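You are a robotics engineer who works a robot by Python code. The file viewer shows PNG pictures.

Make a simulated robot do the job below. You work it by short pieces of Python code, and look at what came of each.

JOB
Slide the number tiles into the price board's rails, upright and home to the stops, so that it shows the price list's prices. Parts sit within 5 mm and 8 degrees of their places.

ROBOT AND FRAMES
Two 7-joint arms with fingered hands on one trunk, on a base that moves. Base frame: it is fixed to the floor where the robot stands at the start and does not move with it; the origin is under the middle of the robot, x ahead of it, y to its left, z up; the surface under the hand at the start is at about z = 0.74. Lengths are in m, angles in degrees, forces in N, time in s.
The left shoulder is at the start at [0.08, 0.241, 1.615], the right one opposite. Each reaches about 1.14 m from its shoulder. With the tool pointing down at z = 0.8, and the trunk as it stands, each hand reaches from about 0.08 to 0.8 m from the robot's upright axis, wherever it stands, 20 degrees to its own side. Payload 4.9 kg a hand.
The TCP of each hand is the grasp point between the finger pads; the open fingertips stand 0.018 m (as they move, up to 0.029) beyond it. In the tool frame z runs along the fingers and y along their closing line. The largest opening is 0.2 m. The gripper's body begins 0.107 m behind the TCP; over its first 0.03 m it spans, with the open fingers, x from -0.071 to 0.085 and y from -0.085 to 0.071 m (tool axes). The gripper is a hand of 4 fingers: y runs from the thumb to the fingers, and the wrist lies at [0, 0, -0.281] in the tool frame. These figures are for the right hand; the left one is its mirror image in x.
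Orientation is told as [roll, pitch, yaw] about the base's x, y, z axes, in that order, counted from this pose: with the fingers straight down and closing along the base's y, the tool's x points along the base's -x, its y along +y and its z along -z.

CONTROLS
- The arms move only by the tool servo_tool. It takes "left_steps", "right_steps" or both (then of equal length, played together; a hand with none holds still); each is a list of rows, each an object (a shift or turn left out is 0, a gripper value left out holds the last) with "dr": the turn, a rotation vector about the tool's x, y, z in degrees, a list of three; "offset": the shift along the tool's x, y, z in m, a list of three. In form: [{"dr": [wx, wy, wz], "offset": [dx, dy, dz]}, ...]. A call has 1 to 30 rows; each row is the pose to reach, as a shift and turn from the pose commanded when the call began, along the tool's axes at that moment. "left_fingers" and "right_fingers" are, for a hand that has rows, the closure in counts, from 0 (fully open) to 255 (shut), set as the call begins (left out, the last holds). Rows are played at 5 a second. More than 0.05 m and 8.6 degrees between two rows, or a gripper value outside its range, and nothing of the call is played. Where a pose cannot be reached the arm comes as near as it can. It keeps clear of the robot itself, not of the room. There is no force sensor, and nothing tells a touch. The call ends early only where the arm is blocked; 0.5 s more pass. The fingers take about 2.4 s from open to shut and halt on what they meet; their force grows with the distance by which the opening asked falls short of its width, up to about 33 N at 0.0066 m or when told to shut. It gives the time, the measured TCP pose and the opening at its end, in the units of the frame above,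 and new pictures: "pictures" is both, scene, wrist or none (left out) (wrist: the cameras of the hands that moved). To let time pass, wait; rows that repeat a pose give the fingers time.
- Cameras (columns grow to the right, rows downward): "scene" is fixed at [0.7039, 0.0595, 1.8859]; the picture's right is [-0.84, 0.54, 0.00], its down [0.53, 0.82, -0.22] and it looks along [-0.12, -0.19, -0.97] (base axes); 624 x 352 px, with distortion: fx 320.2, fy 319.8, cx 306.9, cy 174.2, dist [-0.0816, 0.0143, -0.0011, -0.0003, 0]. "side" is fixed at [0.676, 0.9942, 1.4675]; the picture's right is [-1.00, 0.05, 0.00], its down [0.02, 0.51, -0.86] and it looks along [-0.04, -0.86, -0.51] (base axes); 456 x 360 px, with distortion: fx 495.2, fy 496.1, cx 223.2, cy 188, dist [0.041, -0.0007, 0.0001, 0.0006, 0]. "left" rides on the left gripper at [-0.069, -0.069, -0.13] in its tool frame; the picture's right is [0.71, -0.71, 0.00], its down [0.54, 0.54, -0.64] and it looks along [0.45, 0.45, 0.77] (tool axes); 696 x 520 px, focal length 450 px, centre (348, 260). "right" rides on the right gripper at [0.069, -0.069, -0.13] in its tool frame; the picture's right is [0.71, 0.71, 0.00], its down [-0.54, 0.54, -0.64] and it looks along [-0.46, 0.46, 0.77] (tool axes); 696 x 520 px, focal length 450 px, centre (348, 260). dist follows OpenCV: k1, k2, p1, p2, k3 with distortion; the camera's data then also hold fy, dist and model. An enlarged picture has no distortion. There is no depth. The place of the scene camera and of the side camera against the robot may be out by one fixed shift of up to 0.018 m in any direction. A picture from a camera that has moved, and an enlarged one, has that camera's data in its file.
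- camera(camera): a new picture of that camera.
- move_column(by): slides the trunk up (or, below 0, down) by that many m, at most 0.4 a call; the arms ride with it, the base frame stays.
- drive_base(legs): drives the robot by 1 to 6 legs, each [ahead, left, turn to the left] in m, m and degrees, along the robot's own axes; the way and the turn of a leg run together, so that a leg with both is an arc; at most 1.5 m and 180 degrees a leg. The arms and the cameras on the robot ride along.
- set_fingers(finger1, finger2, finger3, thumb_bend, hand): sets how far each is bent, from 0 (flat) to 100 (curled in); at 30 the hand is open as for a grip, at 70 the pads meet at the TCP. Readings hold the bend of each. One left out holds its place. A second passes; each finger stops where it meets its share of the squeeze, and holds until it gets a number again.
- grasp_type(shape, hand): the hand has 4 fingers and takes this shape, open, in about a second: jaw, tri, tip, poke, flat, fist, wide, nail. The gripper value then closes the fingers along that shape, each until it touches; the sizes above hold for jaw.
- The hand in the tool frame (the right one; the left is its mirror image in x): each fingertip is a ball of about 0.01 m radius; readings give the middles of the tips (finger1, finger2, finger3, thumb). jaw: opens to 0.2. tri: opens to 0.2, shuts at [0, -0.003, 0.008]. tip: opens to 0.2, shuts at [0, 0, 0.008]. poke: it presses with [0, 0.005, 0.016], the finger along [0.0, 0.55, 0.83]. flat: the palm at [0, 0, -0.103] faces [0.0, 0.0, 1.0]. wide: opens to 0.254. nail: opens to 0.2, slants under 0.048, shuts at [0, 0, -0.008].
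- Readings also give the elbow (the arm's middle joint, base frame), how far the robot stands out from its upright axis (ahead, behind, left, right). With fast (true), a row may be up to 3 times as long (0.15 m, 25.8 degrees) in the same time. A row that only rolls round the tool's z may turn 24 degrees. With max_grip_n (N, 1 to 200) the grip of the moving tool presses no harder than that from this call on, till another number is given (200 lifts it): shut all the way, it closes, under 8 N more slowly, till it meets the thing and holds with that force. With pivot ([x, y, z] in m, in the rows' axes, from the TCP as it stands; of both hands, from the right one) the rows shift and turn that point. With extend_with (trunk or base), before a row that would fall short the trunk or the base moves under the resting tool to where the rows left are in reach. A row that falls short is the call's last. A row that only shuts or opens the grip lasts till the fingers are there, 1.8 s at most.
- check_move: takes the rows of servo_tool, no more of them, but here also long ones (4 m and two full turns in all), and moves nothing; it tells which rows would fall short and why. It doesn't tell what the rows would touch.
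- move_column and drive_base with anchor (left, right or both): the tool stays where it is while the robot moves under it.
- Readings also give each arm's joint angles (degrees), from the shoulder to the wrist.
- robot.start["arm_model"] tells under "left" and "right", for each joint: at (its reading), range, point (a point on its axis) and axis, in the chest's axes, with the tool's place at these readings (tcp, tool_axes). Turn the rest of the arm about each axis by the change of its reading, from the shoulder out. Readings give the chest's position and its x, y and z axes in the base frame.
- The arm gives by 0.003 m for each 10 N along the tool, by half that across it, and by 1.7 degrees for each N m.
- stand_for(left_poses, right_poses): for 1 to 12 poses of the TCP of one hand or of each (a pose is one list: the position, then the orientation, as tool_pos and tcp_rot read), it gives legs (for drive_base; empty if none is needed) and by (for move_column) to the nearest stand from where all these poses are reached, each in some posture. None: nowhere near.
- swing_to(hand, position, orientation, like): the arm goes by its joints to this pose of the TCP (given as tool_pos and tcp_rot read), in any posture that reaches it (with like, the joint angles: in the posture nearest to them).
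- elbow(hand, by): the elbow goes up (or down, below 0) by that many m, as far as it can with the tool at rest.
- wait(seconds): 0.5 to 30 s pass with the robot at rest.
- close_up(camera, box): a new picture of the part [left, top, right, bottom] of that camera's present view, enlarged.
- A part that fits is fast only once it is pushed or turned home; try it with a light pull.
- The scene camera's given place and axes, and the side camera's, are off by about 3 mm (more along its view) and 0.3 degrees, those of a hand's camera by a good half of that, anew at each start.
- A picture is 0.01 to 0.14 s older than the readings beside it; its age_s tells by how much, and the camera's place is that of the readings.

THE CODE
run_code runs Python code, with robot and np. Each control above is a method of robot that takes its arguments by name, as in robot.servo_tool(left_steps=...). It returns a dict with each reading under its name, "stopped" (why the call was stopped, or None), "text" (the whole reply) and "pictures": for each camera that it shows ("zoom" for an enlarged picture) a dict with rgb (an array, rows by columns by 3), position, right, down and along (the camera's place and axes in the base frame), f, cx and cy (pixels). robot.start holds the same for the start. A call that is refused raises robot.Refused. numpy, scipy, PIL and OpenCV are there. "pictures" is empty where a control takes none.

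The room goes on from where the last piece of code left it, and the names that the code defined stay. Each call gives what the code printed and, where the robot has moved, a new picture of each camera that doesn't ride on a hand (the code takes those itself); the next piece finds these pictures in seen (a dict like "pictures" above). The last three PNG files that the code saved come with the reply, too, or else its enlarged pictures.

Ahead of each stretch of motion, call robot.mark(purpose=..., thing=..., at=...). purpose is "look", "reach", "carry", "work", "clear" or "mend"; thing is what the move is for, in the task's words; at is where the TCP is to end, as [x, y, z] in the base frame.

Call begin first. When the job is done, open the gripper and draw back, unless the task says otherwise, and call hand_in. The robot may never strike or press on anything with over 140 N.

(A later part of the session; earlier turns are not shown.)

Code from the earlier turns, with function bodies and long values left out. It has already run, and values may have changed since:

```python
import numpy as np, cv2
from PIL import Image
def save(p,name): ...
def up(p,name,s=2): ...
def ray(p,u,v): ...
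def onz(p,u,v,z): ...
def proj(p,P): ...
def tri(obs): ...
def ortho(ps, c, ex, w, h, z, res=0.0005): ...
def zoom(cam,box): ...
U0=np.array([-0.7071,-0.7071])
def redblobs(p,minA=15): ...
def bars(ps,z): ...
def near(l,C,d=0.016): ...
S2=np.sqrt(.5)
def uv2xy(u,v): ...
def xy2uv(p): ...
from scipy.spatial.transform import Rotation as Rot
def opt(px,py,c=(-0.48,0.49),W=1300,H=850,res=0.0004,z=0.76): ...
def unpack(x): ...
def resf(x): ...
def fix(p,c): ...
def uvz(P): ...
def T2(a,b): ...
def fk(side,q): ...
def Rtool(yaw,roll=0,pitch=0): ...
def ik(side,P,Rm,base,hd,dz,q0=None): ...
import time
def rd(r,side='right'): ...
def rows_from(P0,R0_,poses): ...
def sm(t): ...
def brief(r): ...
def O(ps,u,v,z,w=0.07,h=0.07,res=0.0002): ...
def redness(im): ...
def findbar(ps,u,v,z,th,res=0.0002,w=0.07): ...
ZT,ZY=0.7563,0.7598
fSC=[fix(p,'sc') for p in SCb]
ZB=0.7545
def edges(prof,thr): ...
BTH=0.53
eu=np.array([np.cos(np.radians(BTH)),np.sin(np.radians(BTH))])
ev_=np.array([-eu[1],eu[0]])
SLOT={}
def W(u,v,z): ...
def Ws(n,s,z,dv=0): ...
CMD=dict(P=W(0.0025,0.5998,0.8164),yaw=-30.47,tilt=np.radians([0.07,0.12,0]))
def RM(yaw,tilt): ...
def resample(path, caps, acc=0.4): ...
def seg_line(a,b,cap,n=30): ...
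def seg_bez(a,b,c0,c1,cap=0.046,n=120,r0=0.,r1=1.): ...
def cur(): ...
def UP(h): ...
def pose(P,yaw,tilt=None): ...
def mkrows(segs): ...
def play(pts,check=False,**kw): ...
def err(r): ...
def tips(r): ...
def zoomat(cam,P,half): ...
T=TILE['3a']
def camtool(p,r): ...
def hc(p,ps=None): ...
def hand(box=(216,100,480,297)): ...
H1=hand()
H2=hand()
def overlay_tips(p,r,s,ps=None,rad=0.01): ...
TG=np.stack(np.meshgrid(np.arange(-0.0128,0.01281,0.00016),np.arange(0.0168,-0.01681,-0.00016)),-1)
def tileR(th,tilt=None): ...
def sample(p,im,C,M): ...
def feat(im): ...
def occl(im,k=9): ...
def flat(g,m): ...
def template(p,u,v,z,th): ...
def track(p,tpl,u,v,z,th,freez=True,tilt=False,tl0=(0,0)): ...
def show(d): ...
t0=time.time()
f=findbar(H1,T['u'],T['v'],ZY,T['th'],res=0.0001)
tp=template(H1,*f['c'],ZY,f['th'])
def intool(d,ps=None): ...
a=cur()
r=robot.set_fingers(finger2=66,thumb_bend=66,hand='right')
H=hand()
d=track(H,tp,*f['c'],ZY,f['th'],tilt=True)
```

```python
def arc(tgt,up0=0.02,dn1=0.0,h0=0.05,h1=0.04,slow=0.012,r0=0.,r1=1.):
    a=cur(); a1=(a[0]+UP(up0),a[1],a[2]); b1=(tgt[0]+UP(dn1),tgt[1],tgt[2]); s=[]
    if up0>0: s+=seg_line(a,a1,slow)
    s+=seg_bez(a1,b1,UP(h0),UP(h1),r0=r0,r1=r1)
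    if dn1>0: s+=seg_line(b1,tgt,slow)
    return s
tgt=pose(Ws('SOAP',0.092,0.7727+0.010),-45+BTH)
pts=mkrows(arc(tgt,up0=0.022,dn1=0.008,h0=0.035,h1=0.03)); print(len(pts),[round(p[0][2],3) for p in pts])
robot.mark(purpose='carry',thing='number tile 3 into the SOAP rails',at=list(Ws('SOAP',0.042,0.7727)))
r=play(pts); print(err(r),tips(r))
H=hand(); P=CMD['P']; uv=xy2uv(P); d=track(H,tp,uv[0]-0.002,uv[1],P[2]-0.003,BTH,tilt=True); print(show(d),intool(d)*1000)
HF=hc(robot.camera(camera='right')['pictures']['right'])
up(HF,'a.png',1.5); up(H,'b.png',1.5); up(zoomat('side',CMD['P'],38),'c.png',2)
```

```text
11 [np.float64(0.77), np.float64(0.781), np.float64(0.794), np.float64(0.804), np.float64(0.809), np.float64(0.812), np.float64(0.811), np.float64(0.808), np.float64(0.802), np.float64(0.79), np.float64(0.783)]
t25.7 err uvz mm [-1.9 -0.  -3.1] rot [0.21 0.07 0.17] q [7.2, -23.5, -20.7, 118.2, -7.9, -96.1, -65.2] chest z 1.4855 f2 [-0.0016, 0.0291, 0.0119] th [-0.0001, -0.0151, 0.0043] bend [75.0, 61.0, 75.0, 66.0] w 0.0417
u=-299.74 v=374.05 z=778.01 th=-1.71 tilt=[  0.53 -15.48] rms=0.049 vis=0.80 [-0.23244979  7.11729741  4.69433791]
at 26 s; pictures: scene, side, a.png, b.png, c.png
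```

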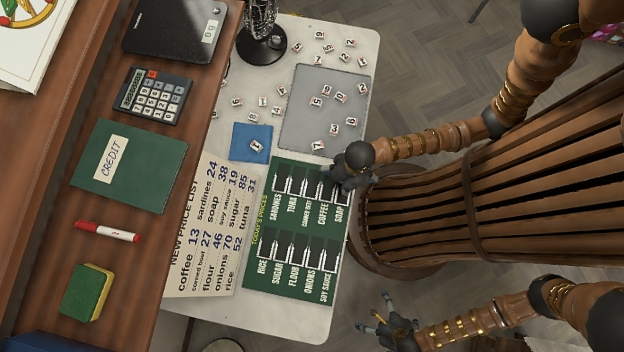

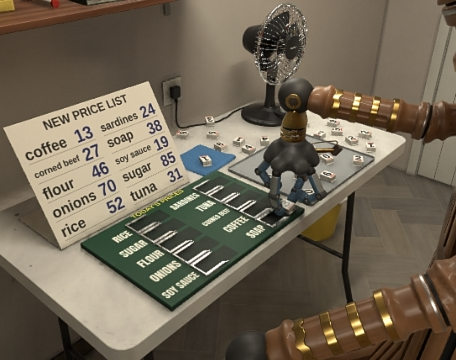

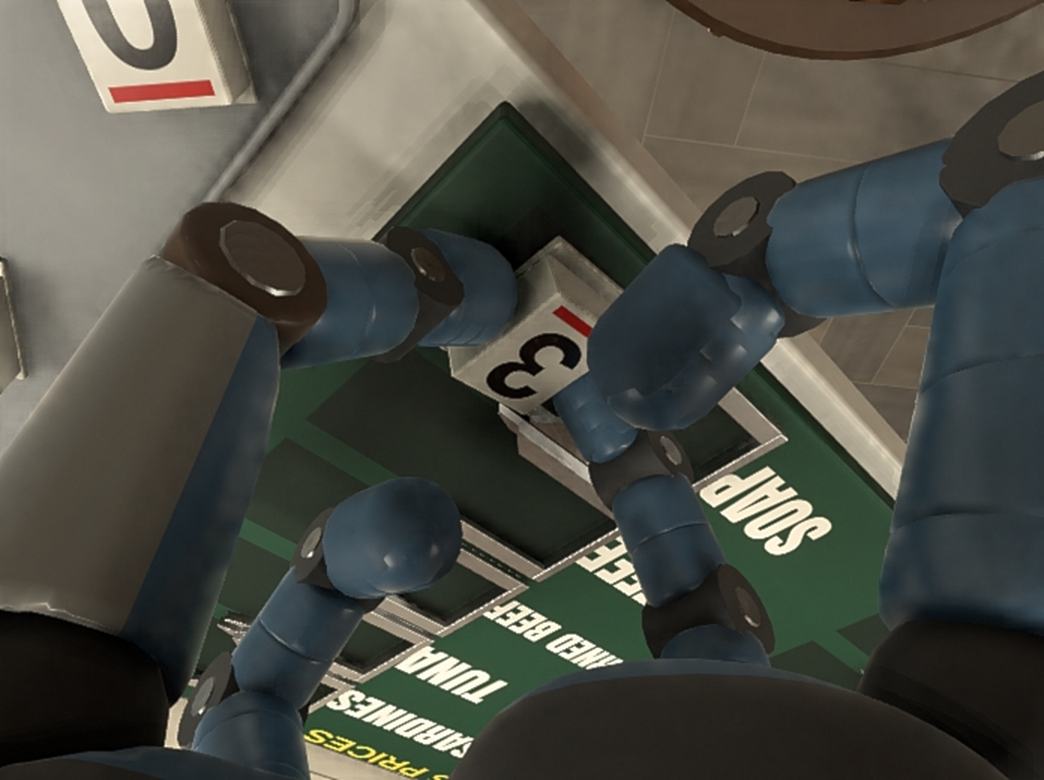

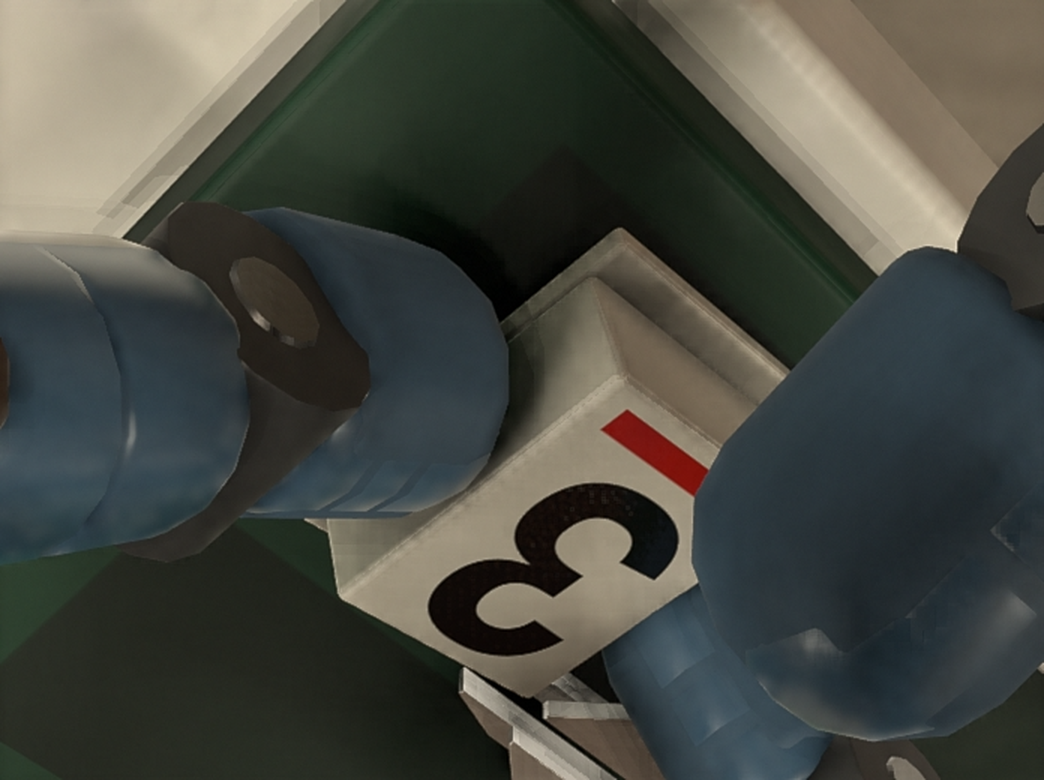

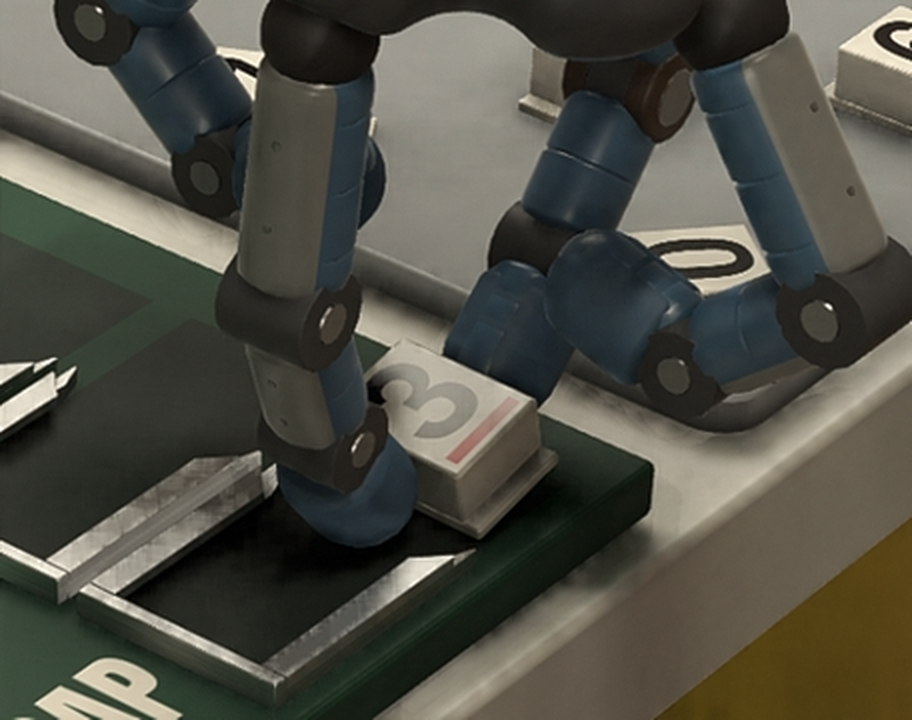

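```python
HZ=[hc(zoom('right',b)) for b in ([174,40,522,300],[120,200,468,460],[300,200,648,460])]
c=SLOT['SOAP']+eu*0.04+ev_*0.04
def OB(ps,c,z,w,h,res): return ortho(ps,uv2xy(*c),uv2xy(*eu),w,h,z,res)
a=OB(HZ,c,ZB,0.22,0.17,0.0002); b=OB(fSC,c,ZB,0.22,0.17,0.0002)
def gam(a,g=0.6): return (255*(a/255.)**g).astype(np.uint8)
Image.fromarray(gam(a)).save('a.png'); Image.fromarray(gam(b)).save('b.png')
print(H['position'],zoom('right',[174,40,522,300])['position'])
```

```text
[ 0.37371061 -0.05807708  0.9115    ] [ 0.3734 -0.0566  0.91  ]
at 26 s; pictures: a.png, b.png
```

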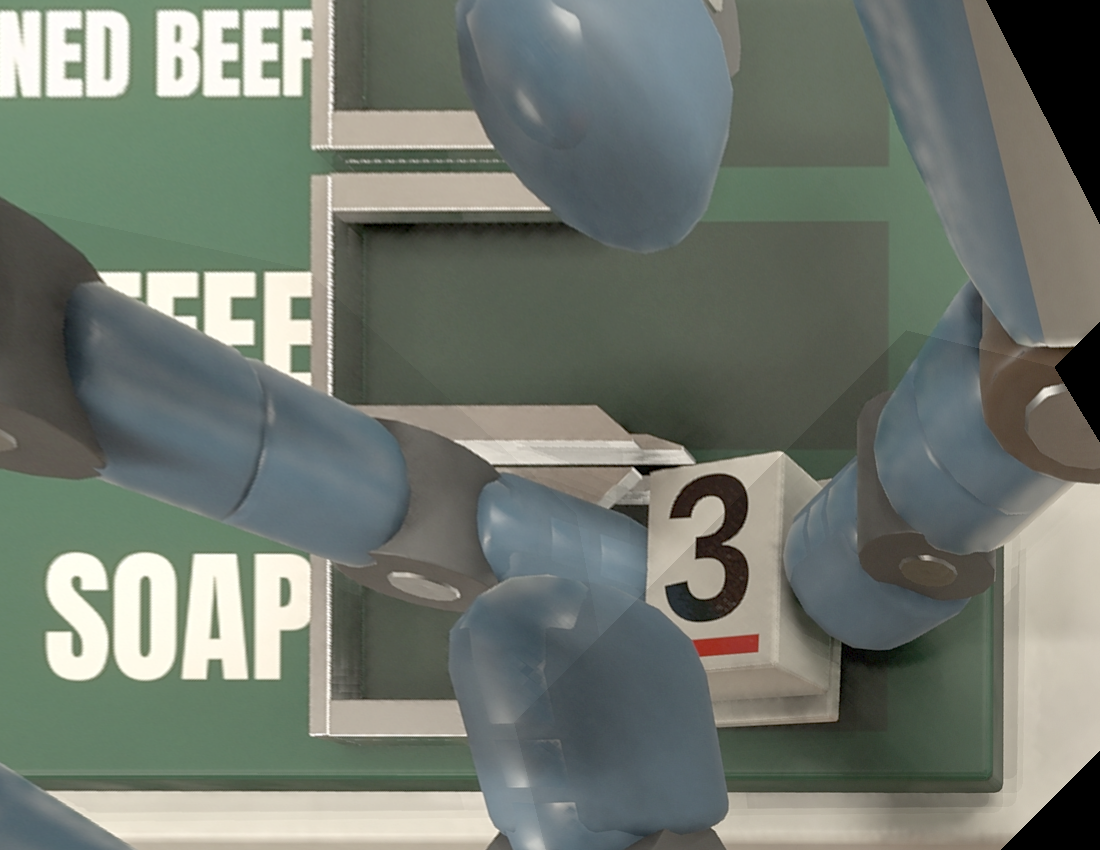

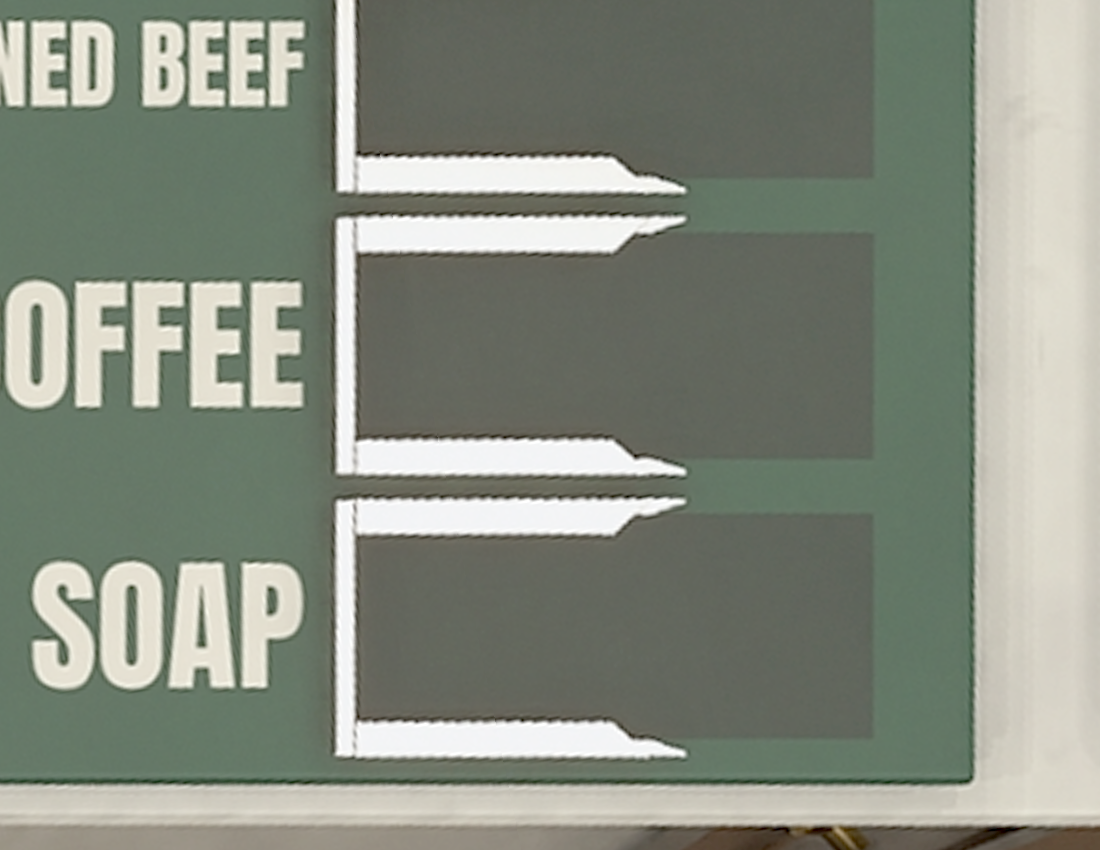

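```python
robot.mark(purpose='mend',thing='number tile 3, tipped in the pinch: lay it flat on the entry strip',at=list(CMD['P']+UP(-0.0075)))
a=cur(); tgt=pose(a[0]+np.r_[uv2xy(0.004,0.0009),-0.0075],a[1])
r=play(mkrows(seg_line(a,tgt,0.004)),max_grip_n=5); print(err(r),tips(r))
def held(tp,d=None,H=None):
    H=H or hand(); P=CMD['P']; uv=xy2uv(P); th=CMD['yaw']+45+(180 if REV else 0)
    if d is None: d=dict(u=uv[0],v=uv[1],z=P[2]-0.003,th=th,tilt=(0,0))
    d=track(H,tp,d['u'],d['v'],d['z'],d['th'],tilt=True,tl0=d['tilt']); d['H']=H; print('tile',show(d),'in tool',(intool(d)*1000).round(1)); return d
REV=False
d=held(tp)
r=robot.set_fingers(finger2=62.5,thumb_bend=62.5,hand='right'); print(err(r),tips(r))
d=held(tp)
up(d['H'],'b.png',1.5); up(zoomat('side',CMD['P'],38),'c.png',2)
```

```text
t26.7 err uvz mm [-1.4  0.5  4.9] rot [ 0.43 -0.42  0.17] q [7.4, -23.7, -19.7, 118.1, -7.2, -95.4, -66.2] chest z 1.4845 f2 [0.0009, 0.0269, 0.011] th [-0.0001, -0.0151, 0.0043] bend [75.0, 61.0, 75.0, 66.0] w 0.0415
tile u=-295.91 v=374.76 z=770.19 th=-0.41 tilt=[  0.43 -15.75] rms=0.059 vis=0.82 in tool [-0.   7.3  5. ]
t28.0 err uvz mm [-0.3  0.7  4.4] rot [ 0.36 -0.49  0.17] q [7.4, -23.7, -19.7, 118.1, -7.2, -95.3, -66.1] chest z 1.4844 f2 [-0.0004, 0.0286, 0.0119] th [-0.0001, -0.0246, 0.0035] bend [75.0, 61.0, 75.0, 63.0] w 0.0454
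tile u=-292.56 v=374.68 z=768.16 th=0.42 tilt=[ 0.23 -0.8 ] rms=0.049 vis=0.89 in tool [0.1 3.9 7. ]
at 28 s; pictures: scene, side, b.png, c.png
```

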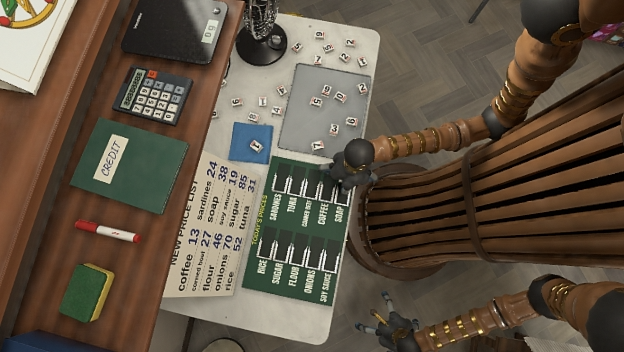

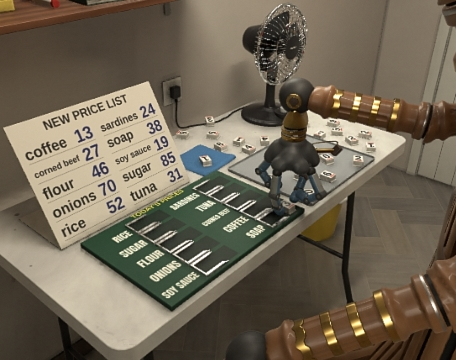

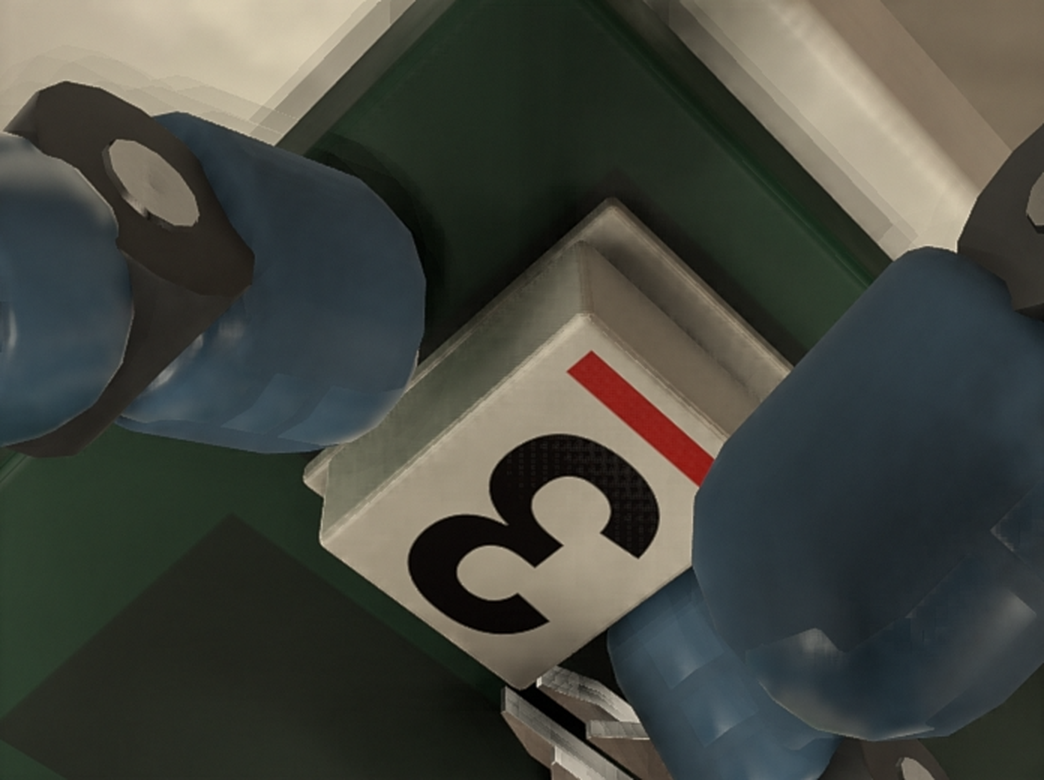

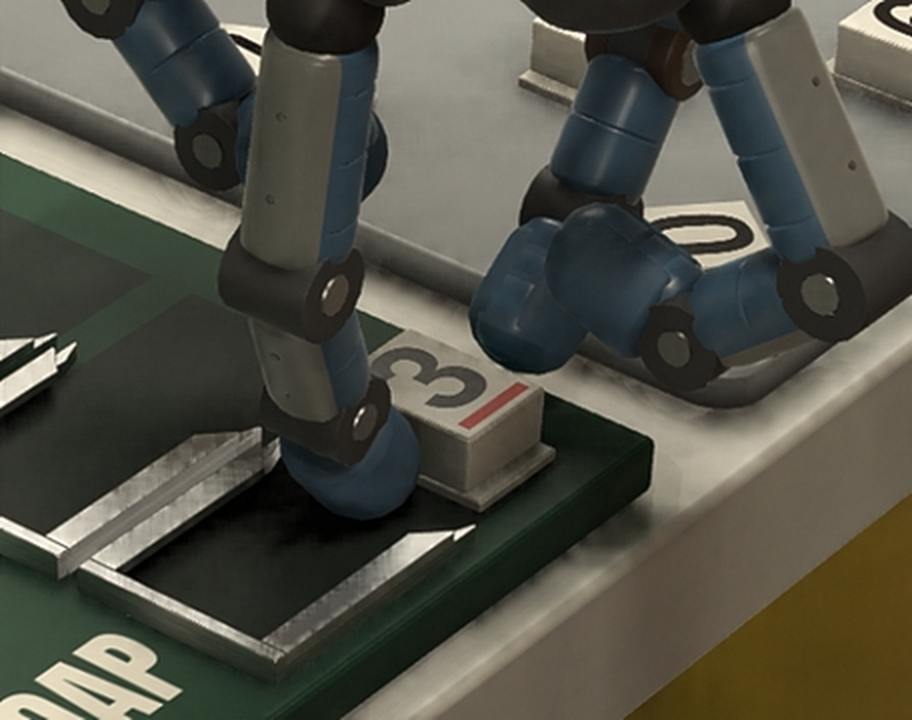

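```python
B0=SLOT['SOAP'].copy()   # board coordinates: (s,t) from the SOAP stop along eu, ev_
BRES=0.0004; BS=np.arange(-0.345,0.125,BRES); BT=np.arange(0.278,-0.03,-BRES)
SS,TT=np.meshgrid(BS,BT)
def bpts(S,T_,x=(0,0,0,0),z=None):
    a=np.radians(BTH+x[3]); c0=x[4] if len(x)>4 else np.zeros(2)
    e1=np.array([np.cos(a),np.sin(a)]); e2=np.array([-e1[1],e1[0]]); o=B0+eu*c0[0]+ev_*c0[1]+np.array(x[:2])/1000
    U=o[0]+(S-c0[0])*e1[0]+(T_-c0[1])*e2[0]; V=o[1]+(S-c0[0])*e1[1]+(T_-c0[1])*e2[1]
    return np.stack([(-U+V)*S2,(-U-V)*S2,np.full_like(U,(ZB if z is None else z)+x[2]/1000)],-1)
def green(im):
    im=np.asarray(im).astype(np.float32); return (im[...,1]-im[...,0])/(im.sum(-1)+12)
cb=B0+eu*(BS[0]+BS[-1]+BRES)/2+ev_*(BT[0]+BT[-1]-BRES)/2
bim=OB(fSC,cb,ZB,len(BS)*BRES,len(BT)*BRES,BRES); print(bim.shape,SS.shape)
SLB={n:np.array([(SLOT[n]-B0)@eu,(SLOT[n]-B0)@ev_]) for n in SLOT}
# clean model: 1 = green, 0 = dark strip or lettering
gm=np.ones(SS.shape,np.float32); gb=bim.astype(np.float32)
txt=np.clip((gb[...,0]-55)/(185-55),0,1); 
for n,(s0,t0) in SLB.items():
    txt[(SS>s0-0.007)&(SS<s0+0.108)&(abs(TT-t0)<0.03)]=0
    gm-=np.clip((s0+0.1048-SS)/BRES+0.5,0,1)*np.clip((0.0225-abs(TT-t0))/BRES+0.5,0,1)*(SS>s0)
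gm*=(txt<0.5)
Image.fromarray((gm*255).astype(np.uint8)).save('a.png')
MASKP=[[(285,390),(420,375),(440,400),(500,440),(575,490),(600,545),(625,645),(495,680),(450,765),(325,765),(325,695),(390,618),(472,578),(478,495),(412,462),(325,492),(300,555),(255,612),(235,630),(268,480)],
 [(705,445),(790,355),(835,335),(900,325),(878,600),(865,655),(792,648),(788,585),(735,535),(708,482)],
 [(330,0),(860,0),(925,140),(800,170),(760,160),(690,195),(665,230),(625,250),(565,200),(520,240),(490,215),(400,170),(300,165)]]
def handmask():
    m=np.zeros((780,1044),np.uint8)
    for p in MASKP: cv2.fillPoly(m,[np.array(p)],1)
    return m
HM=handmask(); FILLED={n:0 for n in SLOT}
def boardfit(p,n,x0=(0,0,0,0),rad=0.13,dbg=None,extra=()):
    s0,t0=SLB[n]; c0=np.array([s0+0.07,t0]); i=np.where(abs(BT-t0)<rad)[0]; j=np.where(abs(BS-c0[0])<rad*1.2)[0]
    S,T_,Gm=SS[np.ix_(i,j)],TT[np.ix_(i,j)],gm[np.ix_(i,j)]
    im=cv2.GaussianBlur(np.asarray(p['rgb']).astype(np.float32),(0,0),0.6); x=np.array(x0,float)
    def smp(x):
        uv=proj(p,bpts(S,T_,(*x,c0))).astype(np.float32); return cv2.remap(im,uv[...,0],uv[...,1],cv2.INTER_LINEAR),uv
    P=bpts(S,T_,(*x,c0)); cam=p['position']; camb=xy2uv(cam)-B0-np.array(x[:2])/1000; camb=np.array([camb@eu,camb@ev_]); hcam=cam[2]-ZB
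    def shade(rects,h,pad):
        bad=np.zeros(S.shape,bool)
        for f in np.linspace(0,h/hcam,5):
            s=S+(camb[0]-S)*f; t=T_+(camb[1]-T_)*f
            for a,b,c,d in rects: bad|=(s>a-pad)&(s<b+pad)&(t>c-pad)&(t<d+pad)
        return bad
    bad=shade([(s-0.004,s+0.068,t-0.026,t+0.026) for s,t in SLB.values()],0.008,0.003)
    bad|=shade([(s,s+0.058,t-0.019,t+0.019) for k,(s,t) in SLB.items() if FILLED[k]]+list(extra),0.018,0.003)
    bad|=(T_<-0.026)|(T_>0.256)|(S>0.119)
    for sg in (5,2.5,1.2):
        s,uv=smp(x); q=np.stack([(uv[...,0]-p['cx'])/p['f']*449.7+348,(uv[...,1]-p['cy'])/p['f']*449.7+260],-1)*1.5
        m=(cv2.remap(HM,q[...,0].astype(np.float32),q[...,1].astype(np.float32),cv2.INTER_NEAREST)>0)&~bad&(uv[...,0]>2)&(uv[...,1]>2)&(uv[...,0]<im.shape[1]-3)&(uv[...,1]<im.shape[0]-3)
        mf=m.astype(np.float32); gs=m&(cv2.erode(Gm,np.ones((9,9)))>0.9); ds=m&(cv2.dilate(Gm,np.ones((7,7)))<0.1)
        def loc(a,k): k=k.astype(np.float32); return (cv2.GaussianBlur(a*k,(0,0),25)+1e-4*np.median(a[k>0]))/(cv2.GaussianBlur(k,(0,0),25)+1e-4)
        g0=green(s); hi=loc(g0,gs); lo=np.median(g0[ds]); lum=loc(s[...,0],gs)
        def cls(s):
            a=np.clip((green(s)-lo)/(hi-lo),0,1); wt=(s[...,0]-lum)/(np.percentile(s0_[...,0][m],99.5)-lum+1)
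            return np.where(TXT,np.clip(1-wt,0,1),a)
        s0_=s; TXT=np.ones(S.shape,bool)
        for (a,b) in SLB.values(): TXT&=~((S>a-0.004)&(S<a+0.118))
        nb=lambda a:(cv2.GaussianBlur(a*mf,(0,0),sg)/np.maximum(cv2.GaussianBlur(mf,(0,0),sg),1e-3))
        tb=nb(Gm); gy,gx=np.gradient(tb); k=m&(np.hypot(gx,gy)>0.02/sg); wgt=np.where(TXT,0.4,1.0)[k]
        f=lambda x:(nb(cls(smp(x)[0]).astype(np.float32))-tb)[k]*wgt
        for it in range(6):
            r0=f(x); J=np.stack([(f(x+0.15*e)-f(x-0.15*e))/0.3 for e in np.eye(4)],1); ww=1/np.sqrt(1+(r0/0.2)**2)
            A=J*ww[:,None]; dx=np.linalg.lstsq(np.r_[A,np.diag([0.01,0.01,0.3,0.3])],np.r_[-r0*ww,np.zeros(4)],rcond=None)[0]; x+=np.clip(dx,-3,3)
            if abs(dx).max()<0.02: break
    if dbg:
        v=gam(np.clip(smp(x)[0],0,255)); v[~m]//=3; e=cv2.Canny((Gm*255).astype(np.uint8),50,150)>0; v[e&m]=(255,0,0); Image.fromarray(v).resize((int(v.shape[1]*1.4),int(v.shape[0]*1.4))).save(dbg)
    o=B0+eu*c0[0]+ev_*c0[1]+x[:2]/1000; a=np.radians(BTH+x[3]); e1=np.array([np.cos(a),np.sin(a)])
    return dict(x=x,o=o-0.07*e1,e1=e1,e2=np.array([-e1[1],e1[0]]),z=ZB+x[2]/1000,th=BTH+x[3],rms=float(np.sqrt(np.mean(r0**2))),n=int(k.sum()))
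def full(): return hc(robot.camera(camera='right')['pictures']['right'])
t0=time.time(); b1=boardfit(HF,'SOAP',dbg='b.png'); print(b1['x'],b1['rms'],b1['n'],time.time()-t0)
HF2=full(); b2=boardfit(HF2,'SOAP',dbg='c.png'); print(b2['x'],b2['rms'],b2['n'])
```

```text
(771, 1175, 3) (771, 1175)
[ 2.85671697  1.97079354 -0.10137079 -0.03330242] 0.08527099493772321 11335 2.674964189529419
[ 4.91344425 -5.57037279  0.62347193  0.04949443] 0.20015897444647882 9367
at 28 s; pictures: a.png, b.png, c.png
```

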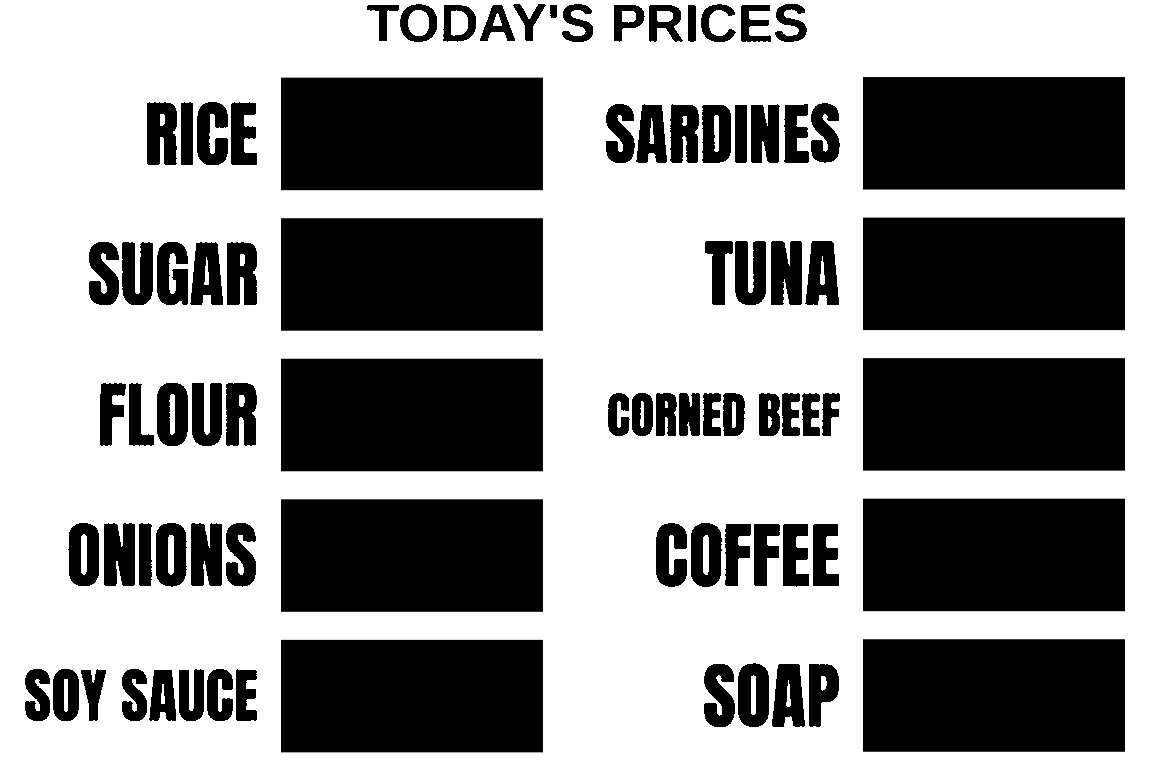

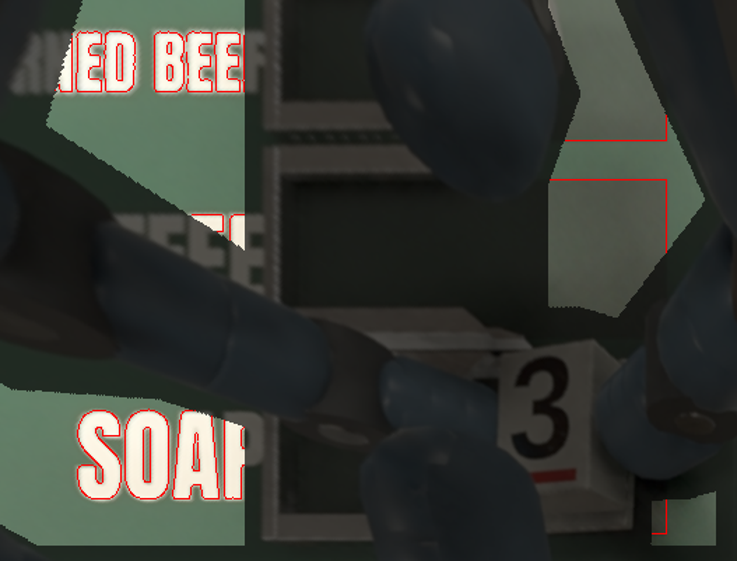

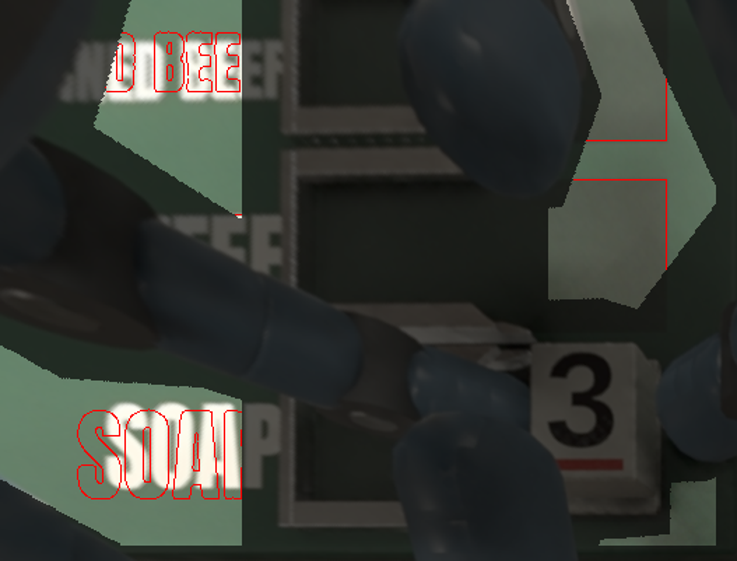

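```python
for x0 in [(2.5,2,-5,0),(2.5,-2,-5,0),(1,-3,-8,0)]:
    b2=boardfit(HF2,'SOAP',x0=x0,dbg='c.png'); print(b2['x'],b2['rms'],b2['n'])
up(HF2,'a.png',1.5)
p=robot.camera(camera='right')['pictures']['right']; print(uvz(p['position']),uvz(HF2['position']))
sc=[fix(zoom('scene',[x,y,x+104,y+58]),'sc') for x in (220,285) for y in range(130,300,48)]
Image.fromarray(ortho(sc,uv2xy(-0.48,0.49),U0,0.52,0.34,ZB,0.0005)//2+ortho(fSC,uv2xy(-0.48,0.49),U0,0.52,0.34,ZB,0.0005)//2).save('b.png')
```

```text
[ 2.73090527  0.85676965 -6.31967504  0.32943555] 0.10846400811013758 10424
[ 2.73082248  0.85666394 -6.31986744  0.32947894] 0.10846842251386372 10425
[ 2.75447633  0.87496056 -6.31915331  0.3441395 ] 0.10828143227054499 10226
[-0.2197  0.3064  0.9077] [-0.2192  0.3062  0.904 ]
at 28 s; pictures: c.png, a.png, b.png
```

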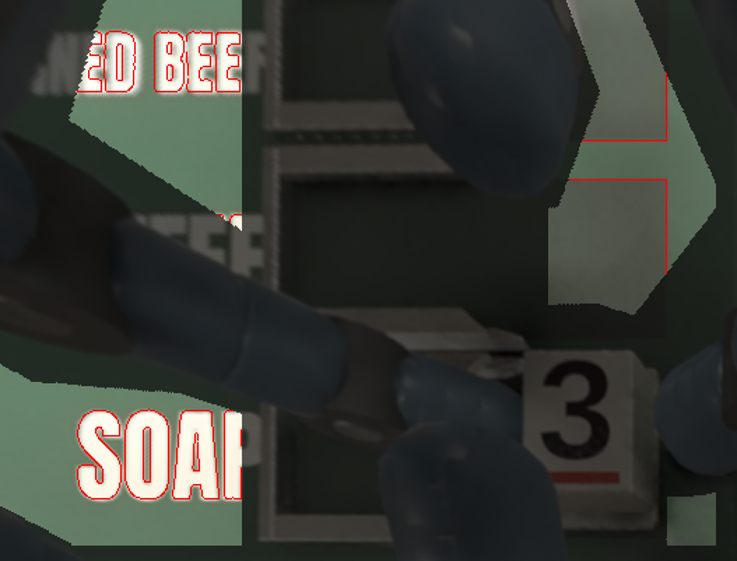

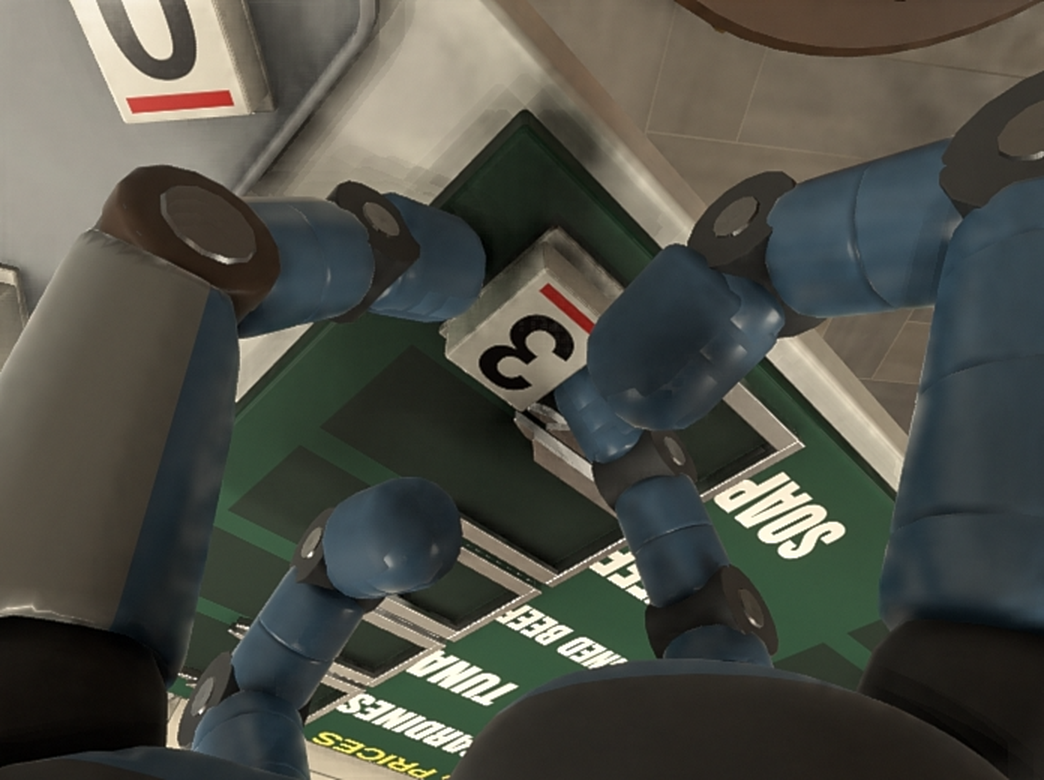

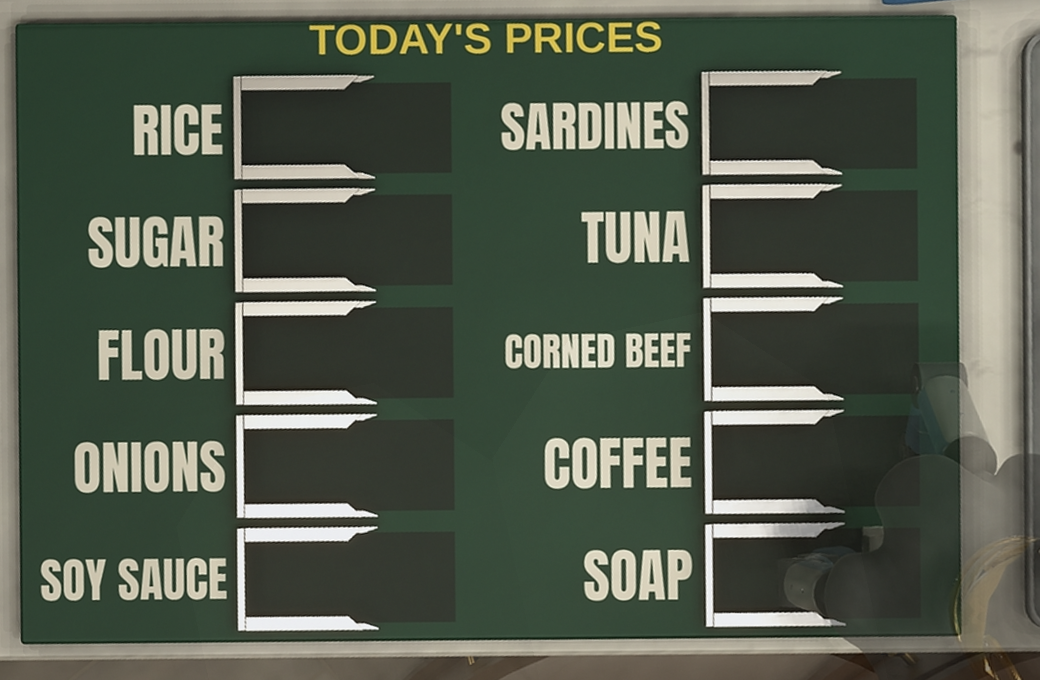

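```python
Hh=d['H']; k=1/1.5
A=onz(Hh,586*k,313*k,d['z']); 
def hz(A,px,py):
    o,dd=ray(Hh,px*k,py*k); t=((A-o)[:2]@dd[:2])/(dd[:2]@dd[:2]); return (o+t*dd)
print('corner',uvz(A),'body bottom',uvz(hz(A,582,243)), 'foot corner', uvz(hz(A+np.r_[uv2xy(0,-0.004),0],611,203)),uvz(hz(A+np.r_[uv2xy(0,-0.004),0],611,197)))
print('other corners',uvz(onz(Hh,321*k,541*k,d['z'])),uvz(onz(Hh,524*k,689*k,d['z'])))
a=cur(); r=play(mkrows(seg_line(a,pose(a[0]+UP(0.0062),a[1]),0.004))); print(err(r),tips(r))
HF2=full(); b2=boardfit(HF2,'SOAP',x0=(2.8,1.5,0,0)); print(b2['x'],b2['rms'],b2['n'])
d=held(tp); up(d['H'],'b.png',1.5); up(zoomat('side',CMD['P'],38),'c.png',2)
```

```text
corner [-0.2786  0.3567  0.7682] body bottom [-0.2786  0.3568  0.7554] foot corner [-0.2785  0.3529  0.7529] [-0.2785  0.3529  0.7517]
other corners [-0.2789  0.3917  0.7682] [-0.306   0.3912  0.7682]
t28.9 err uvz mm [-0.9 -0.2 -0.1] rot [ 0.07 -0.07  0.17] q [7.2, -23.8, -19.9, 118.5, -7.8, -95.8, -65.8] chest z 1.4857 f2 [-0.0004, 0.0286, 0.0119] th [0.0, -0.0238, 0.0035] bend [75.0, 61.0, 75.0, 62.0] w 0.0439
[ 1.11756157  1.3899947  -1.49226059 -0.06318714] 0.09306206816969764 10656
tile u=-293.06 v=375.92 z=771.99 th=0.54 tilt=[ 0.12 -0.35] rms=0.048 vis=0.91 in tool [-1.2  4.4  9.4]
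at 29 s; pictures: scene, side, b.png, c.png
```

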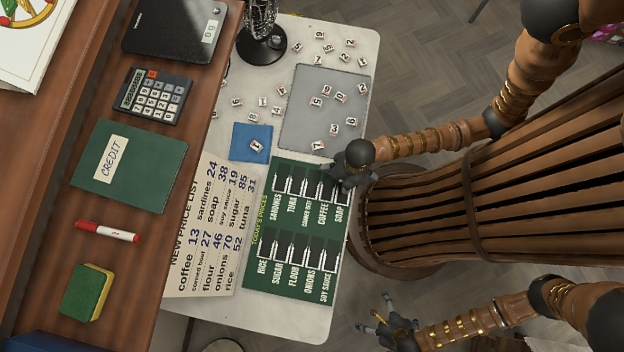

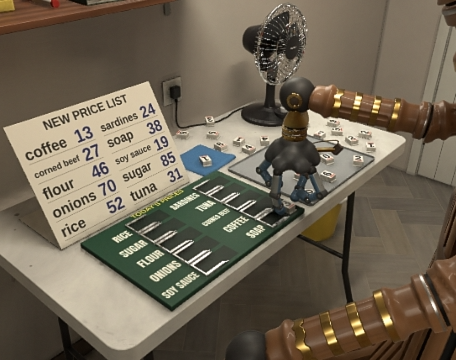

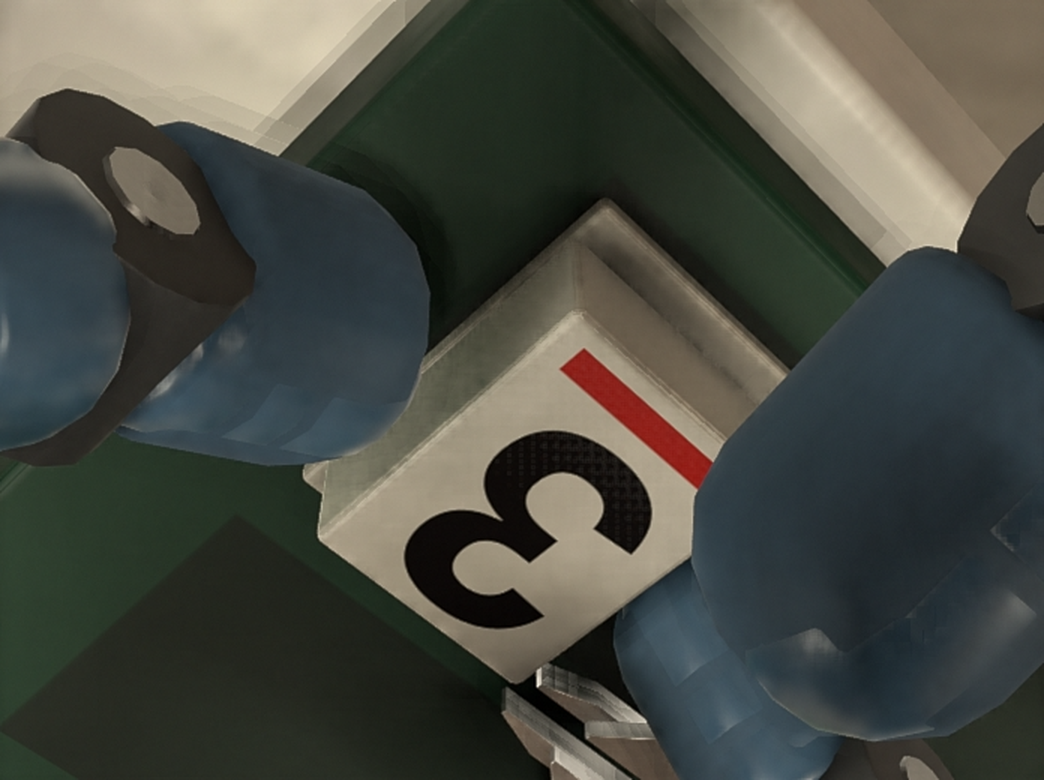

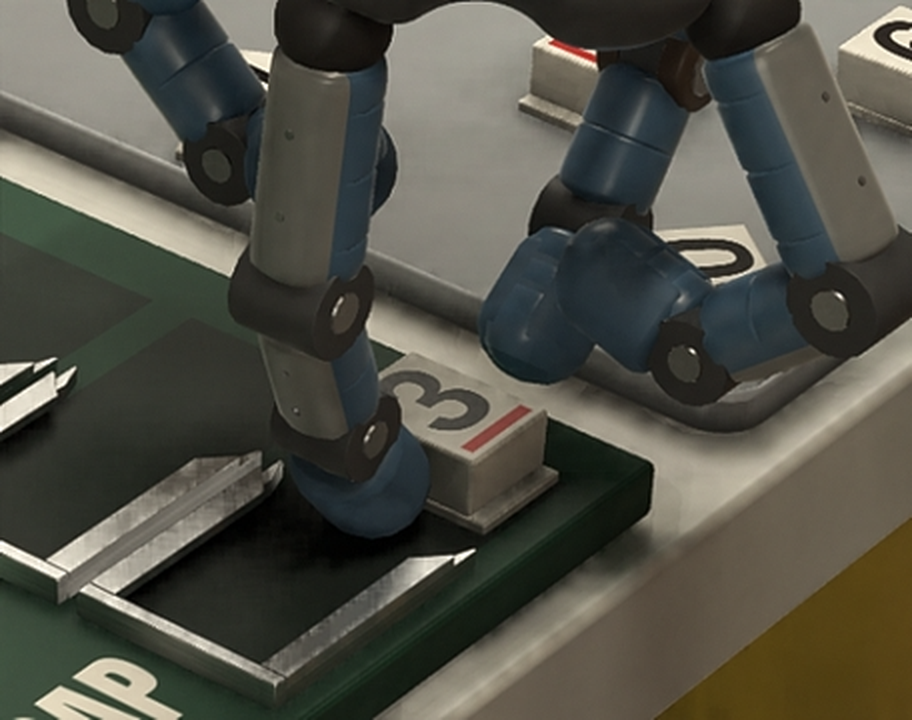

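```python
r=robot.set_fingers(finger2=60,thumb_bend=60,hand='right'); print(err(r),tips(r))
d=held(tp); up(d['H'],'b.png',1.5); up(zoomat('side',CMD['P'],38),'c.png',2)
```

```text
t30.2 err uvz mm [-1.1 -0.1 -0.1] rot [ 0.07 -0.07  0.17] q [7.2, -23.8, -19.9, 118.5, -7.9, -95.8, -65.8] chest z 1.4858 f2 [0.0, 0.0351, 0.012] th [0.0, -0.0271, 0.0007] bend [75.0, 59.0, 75.0, 61.0] w 0.044
tile u=-292.97 v=375.80 z=771.99 th=0.54 tilt=[ 0.09 -0.25] rms=0.045 vis=0.91 in tool [-1.1  4.3  9.4]
at 30 s; pictures: scene, side, b.png, c.png
```

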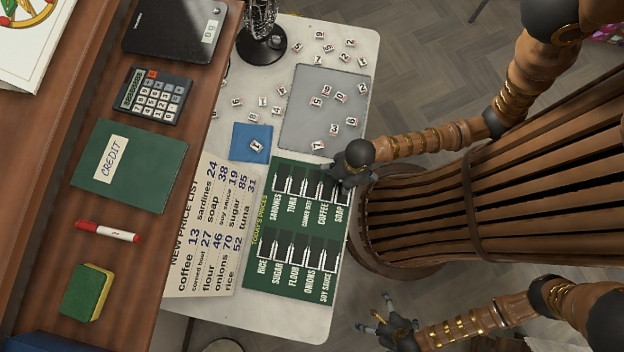

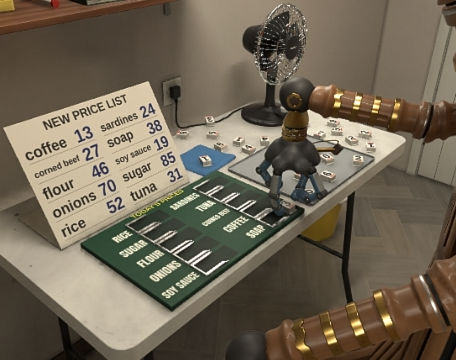

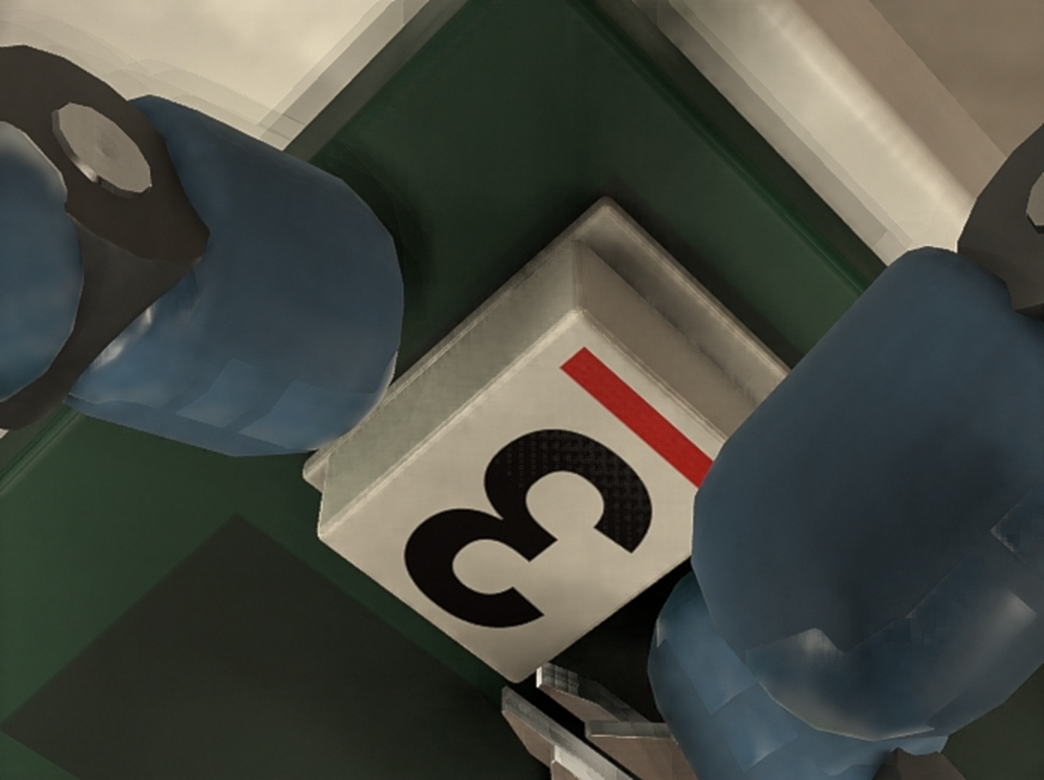

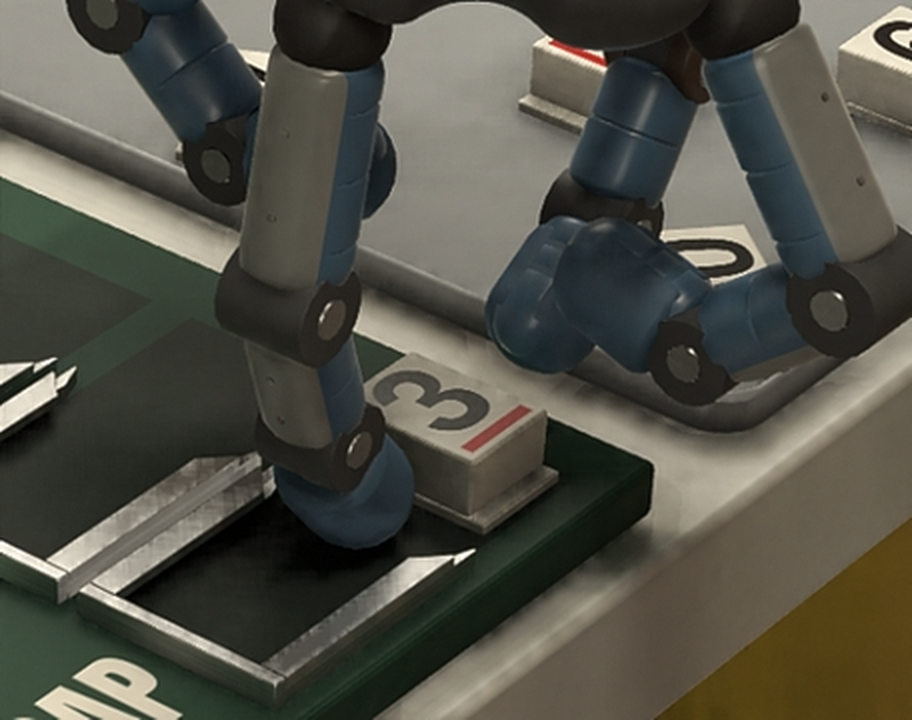

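```python
r=robot.wait(seconds=2); print(err(r),tips(r)); print(r['right_shape'],r['right_fingertips'])
H=hand(); up(H,'b.png',1.5)
```

```text
t32.2 err uvz mm [-1.1 -0.1 -0.2] rot [ 0.07 -0.07  0.17] q [7.2, -23.8, -19.9, 118.5, -7.9, -95.8, -65.8] chest z 1.4858 f2 [-0.0004, 0.0376, 0.01] th [0.0003, -0.0268, -0.0004] bend [75.0, 58.0, 75.0, 60.0] w 0.0427
fingers [[0.0338, 0.0003, -0.0384], [-0.0004, 0.0376, 0.01], [-0.0347, 0.0002, -0.0377], [0.0003, -0.0268, -0.0004]]
at 32 s; pictures: scene, side, b.png
```

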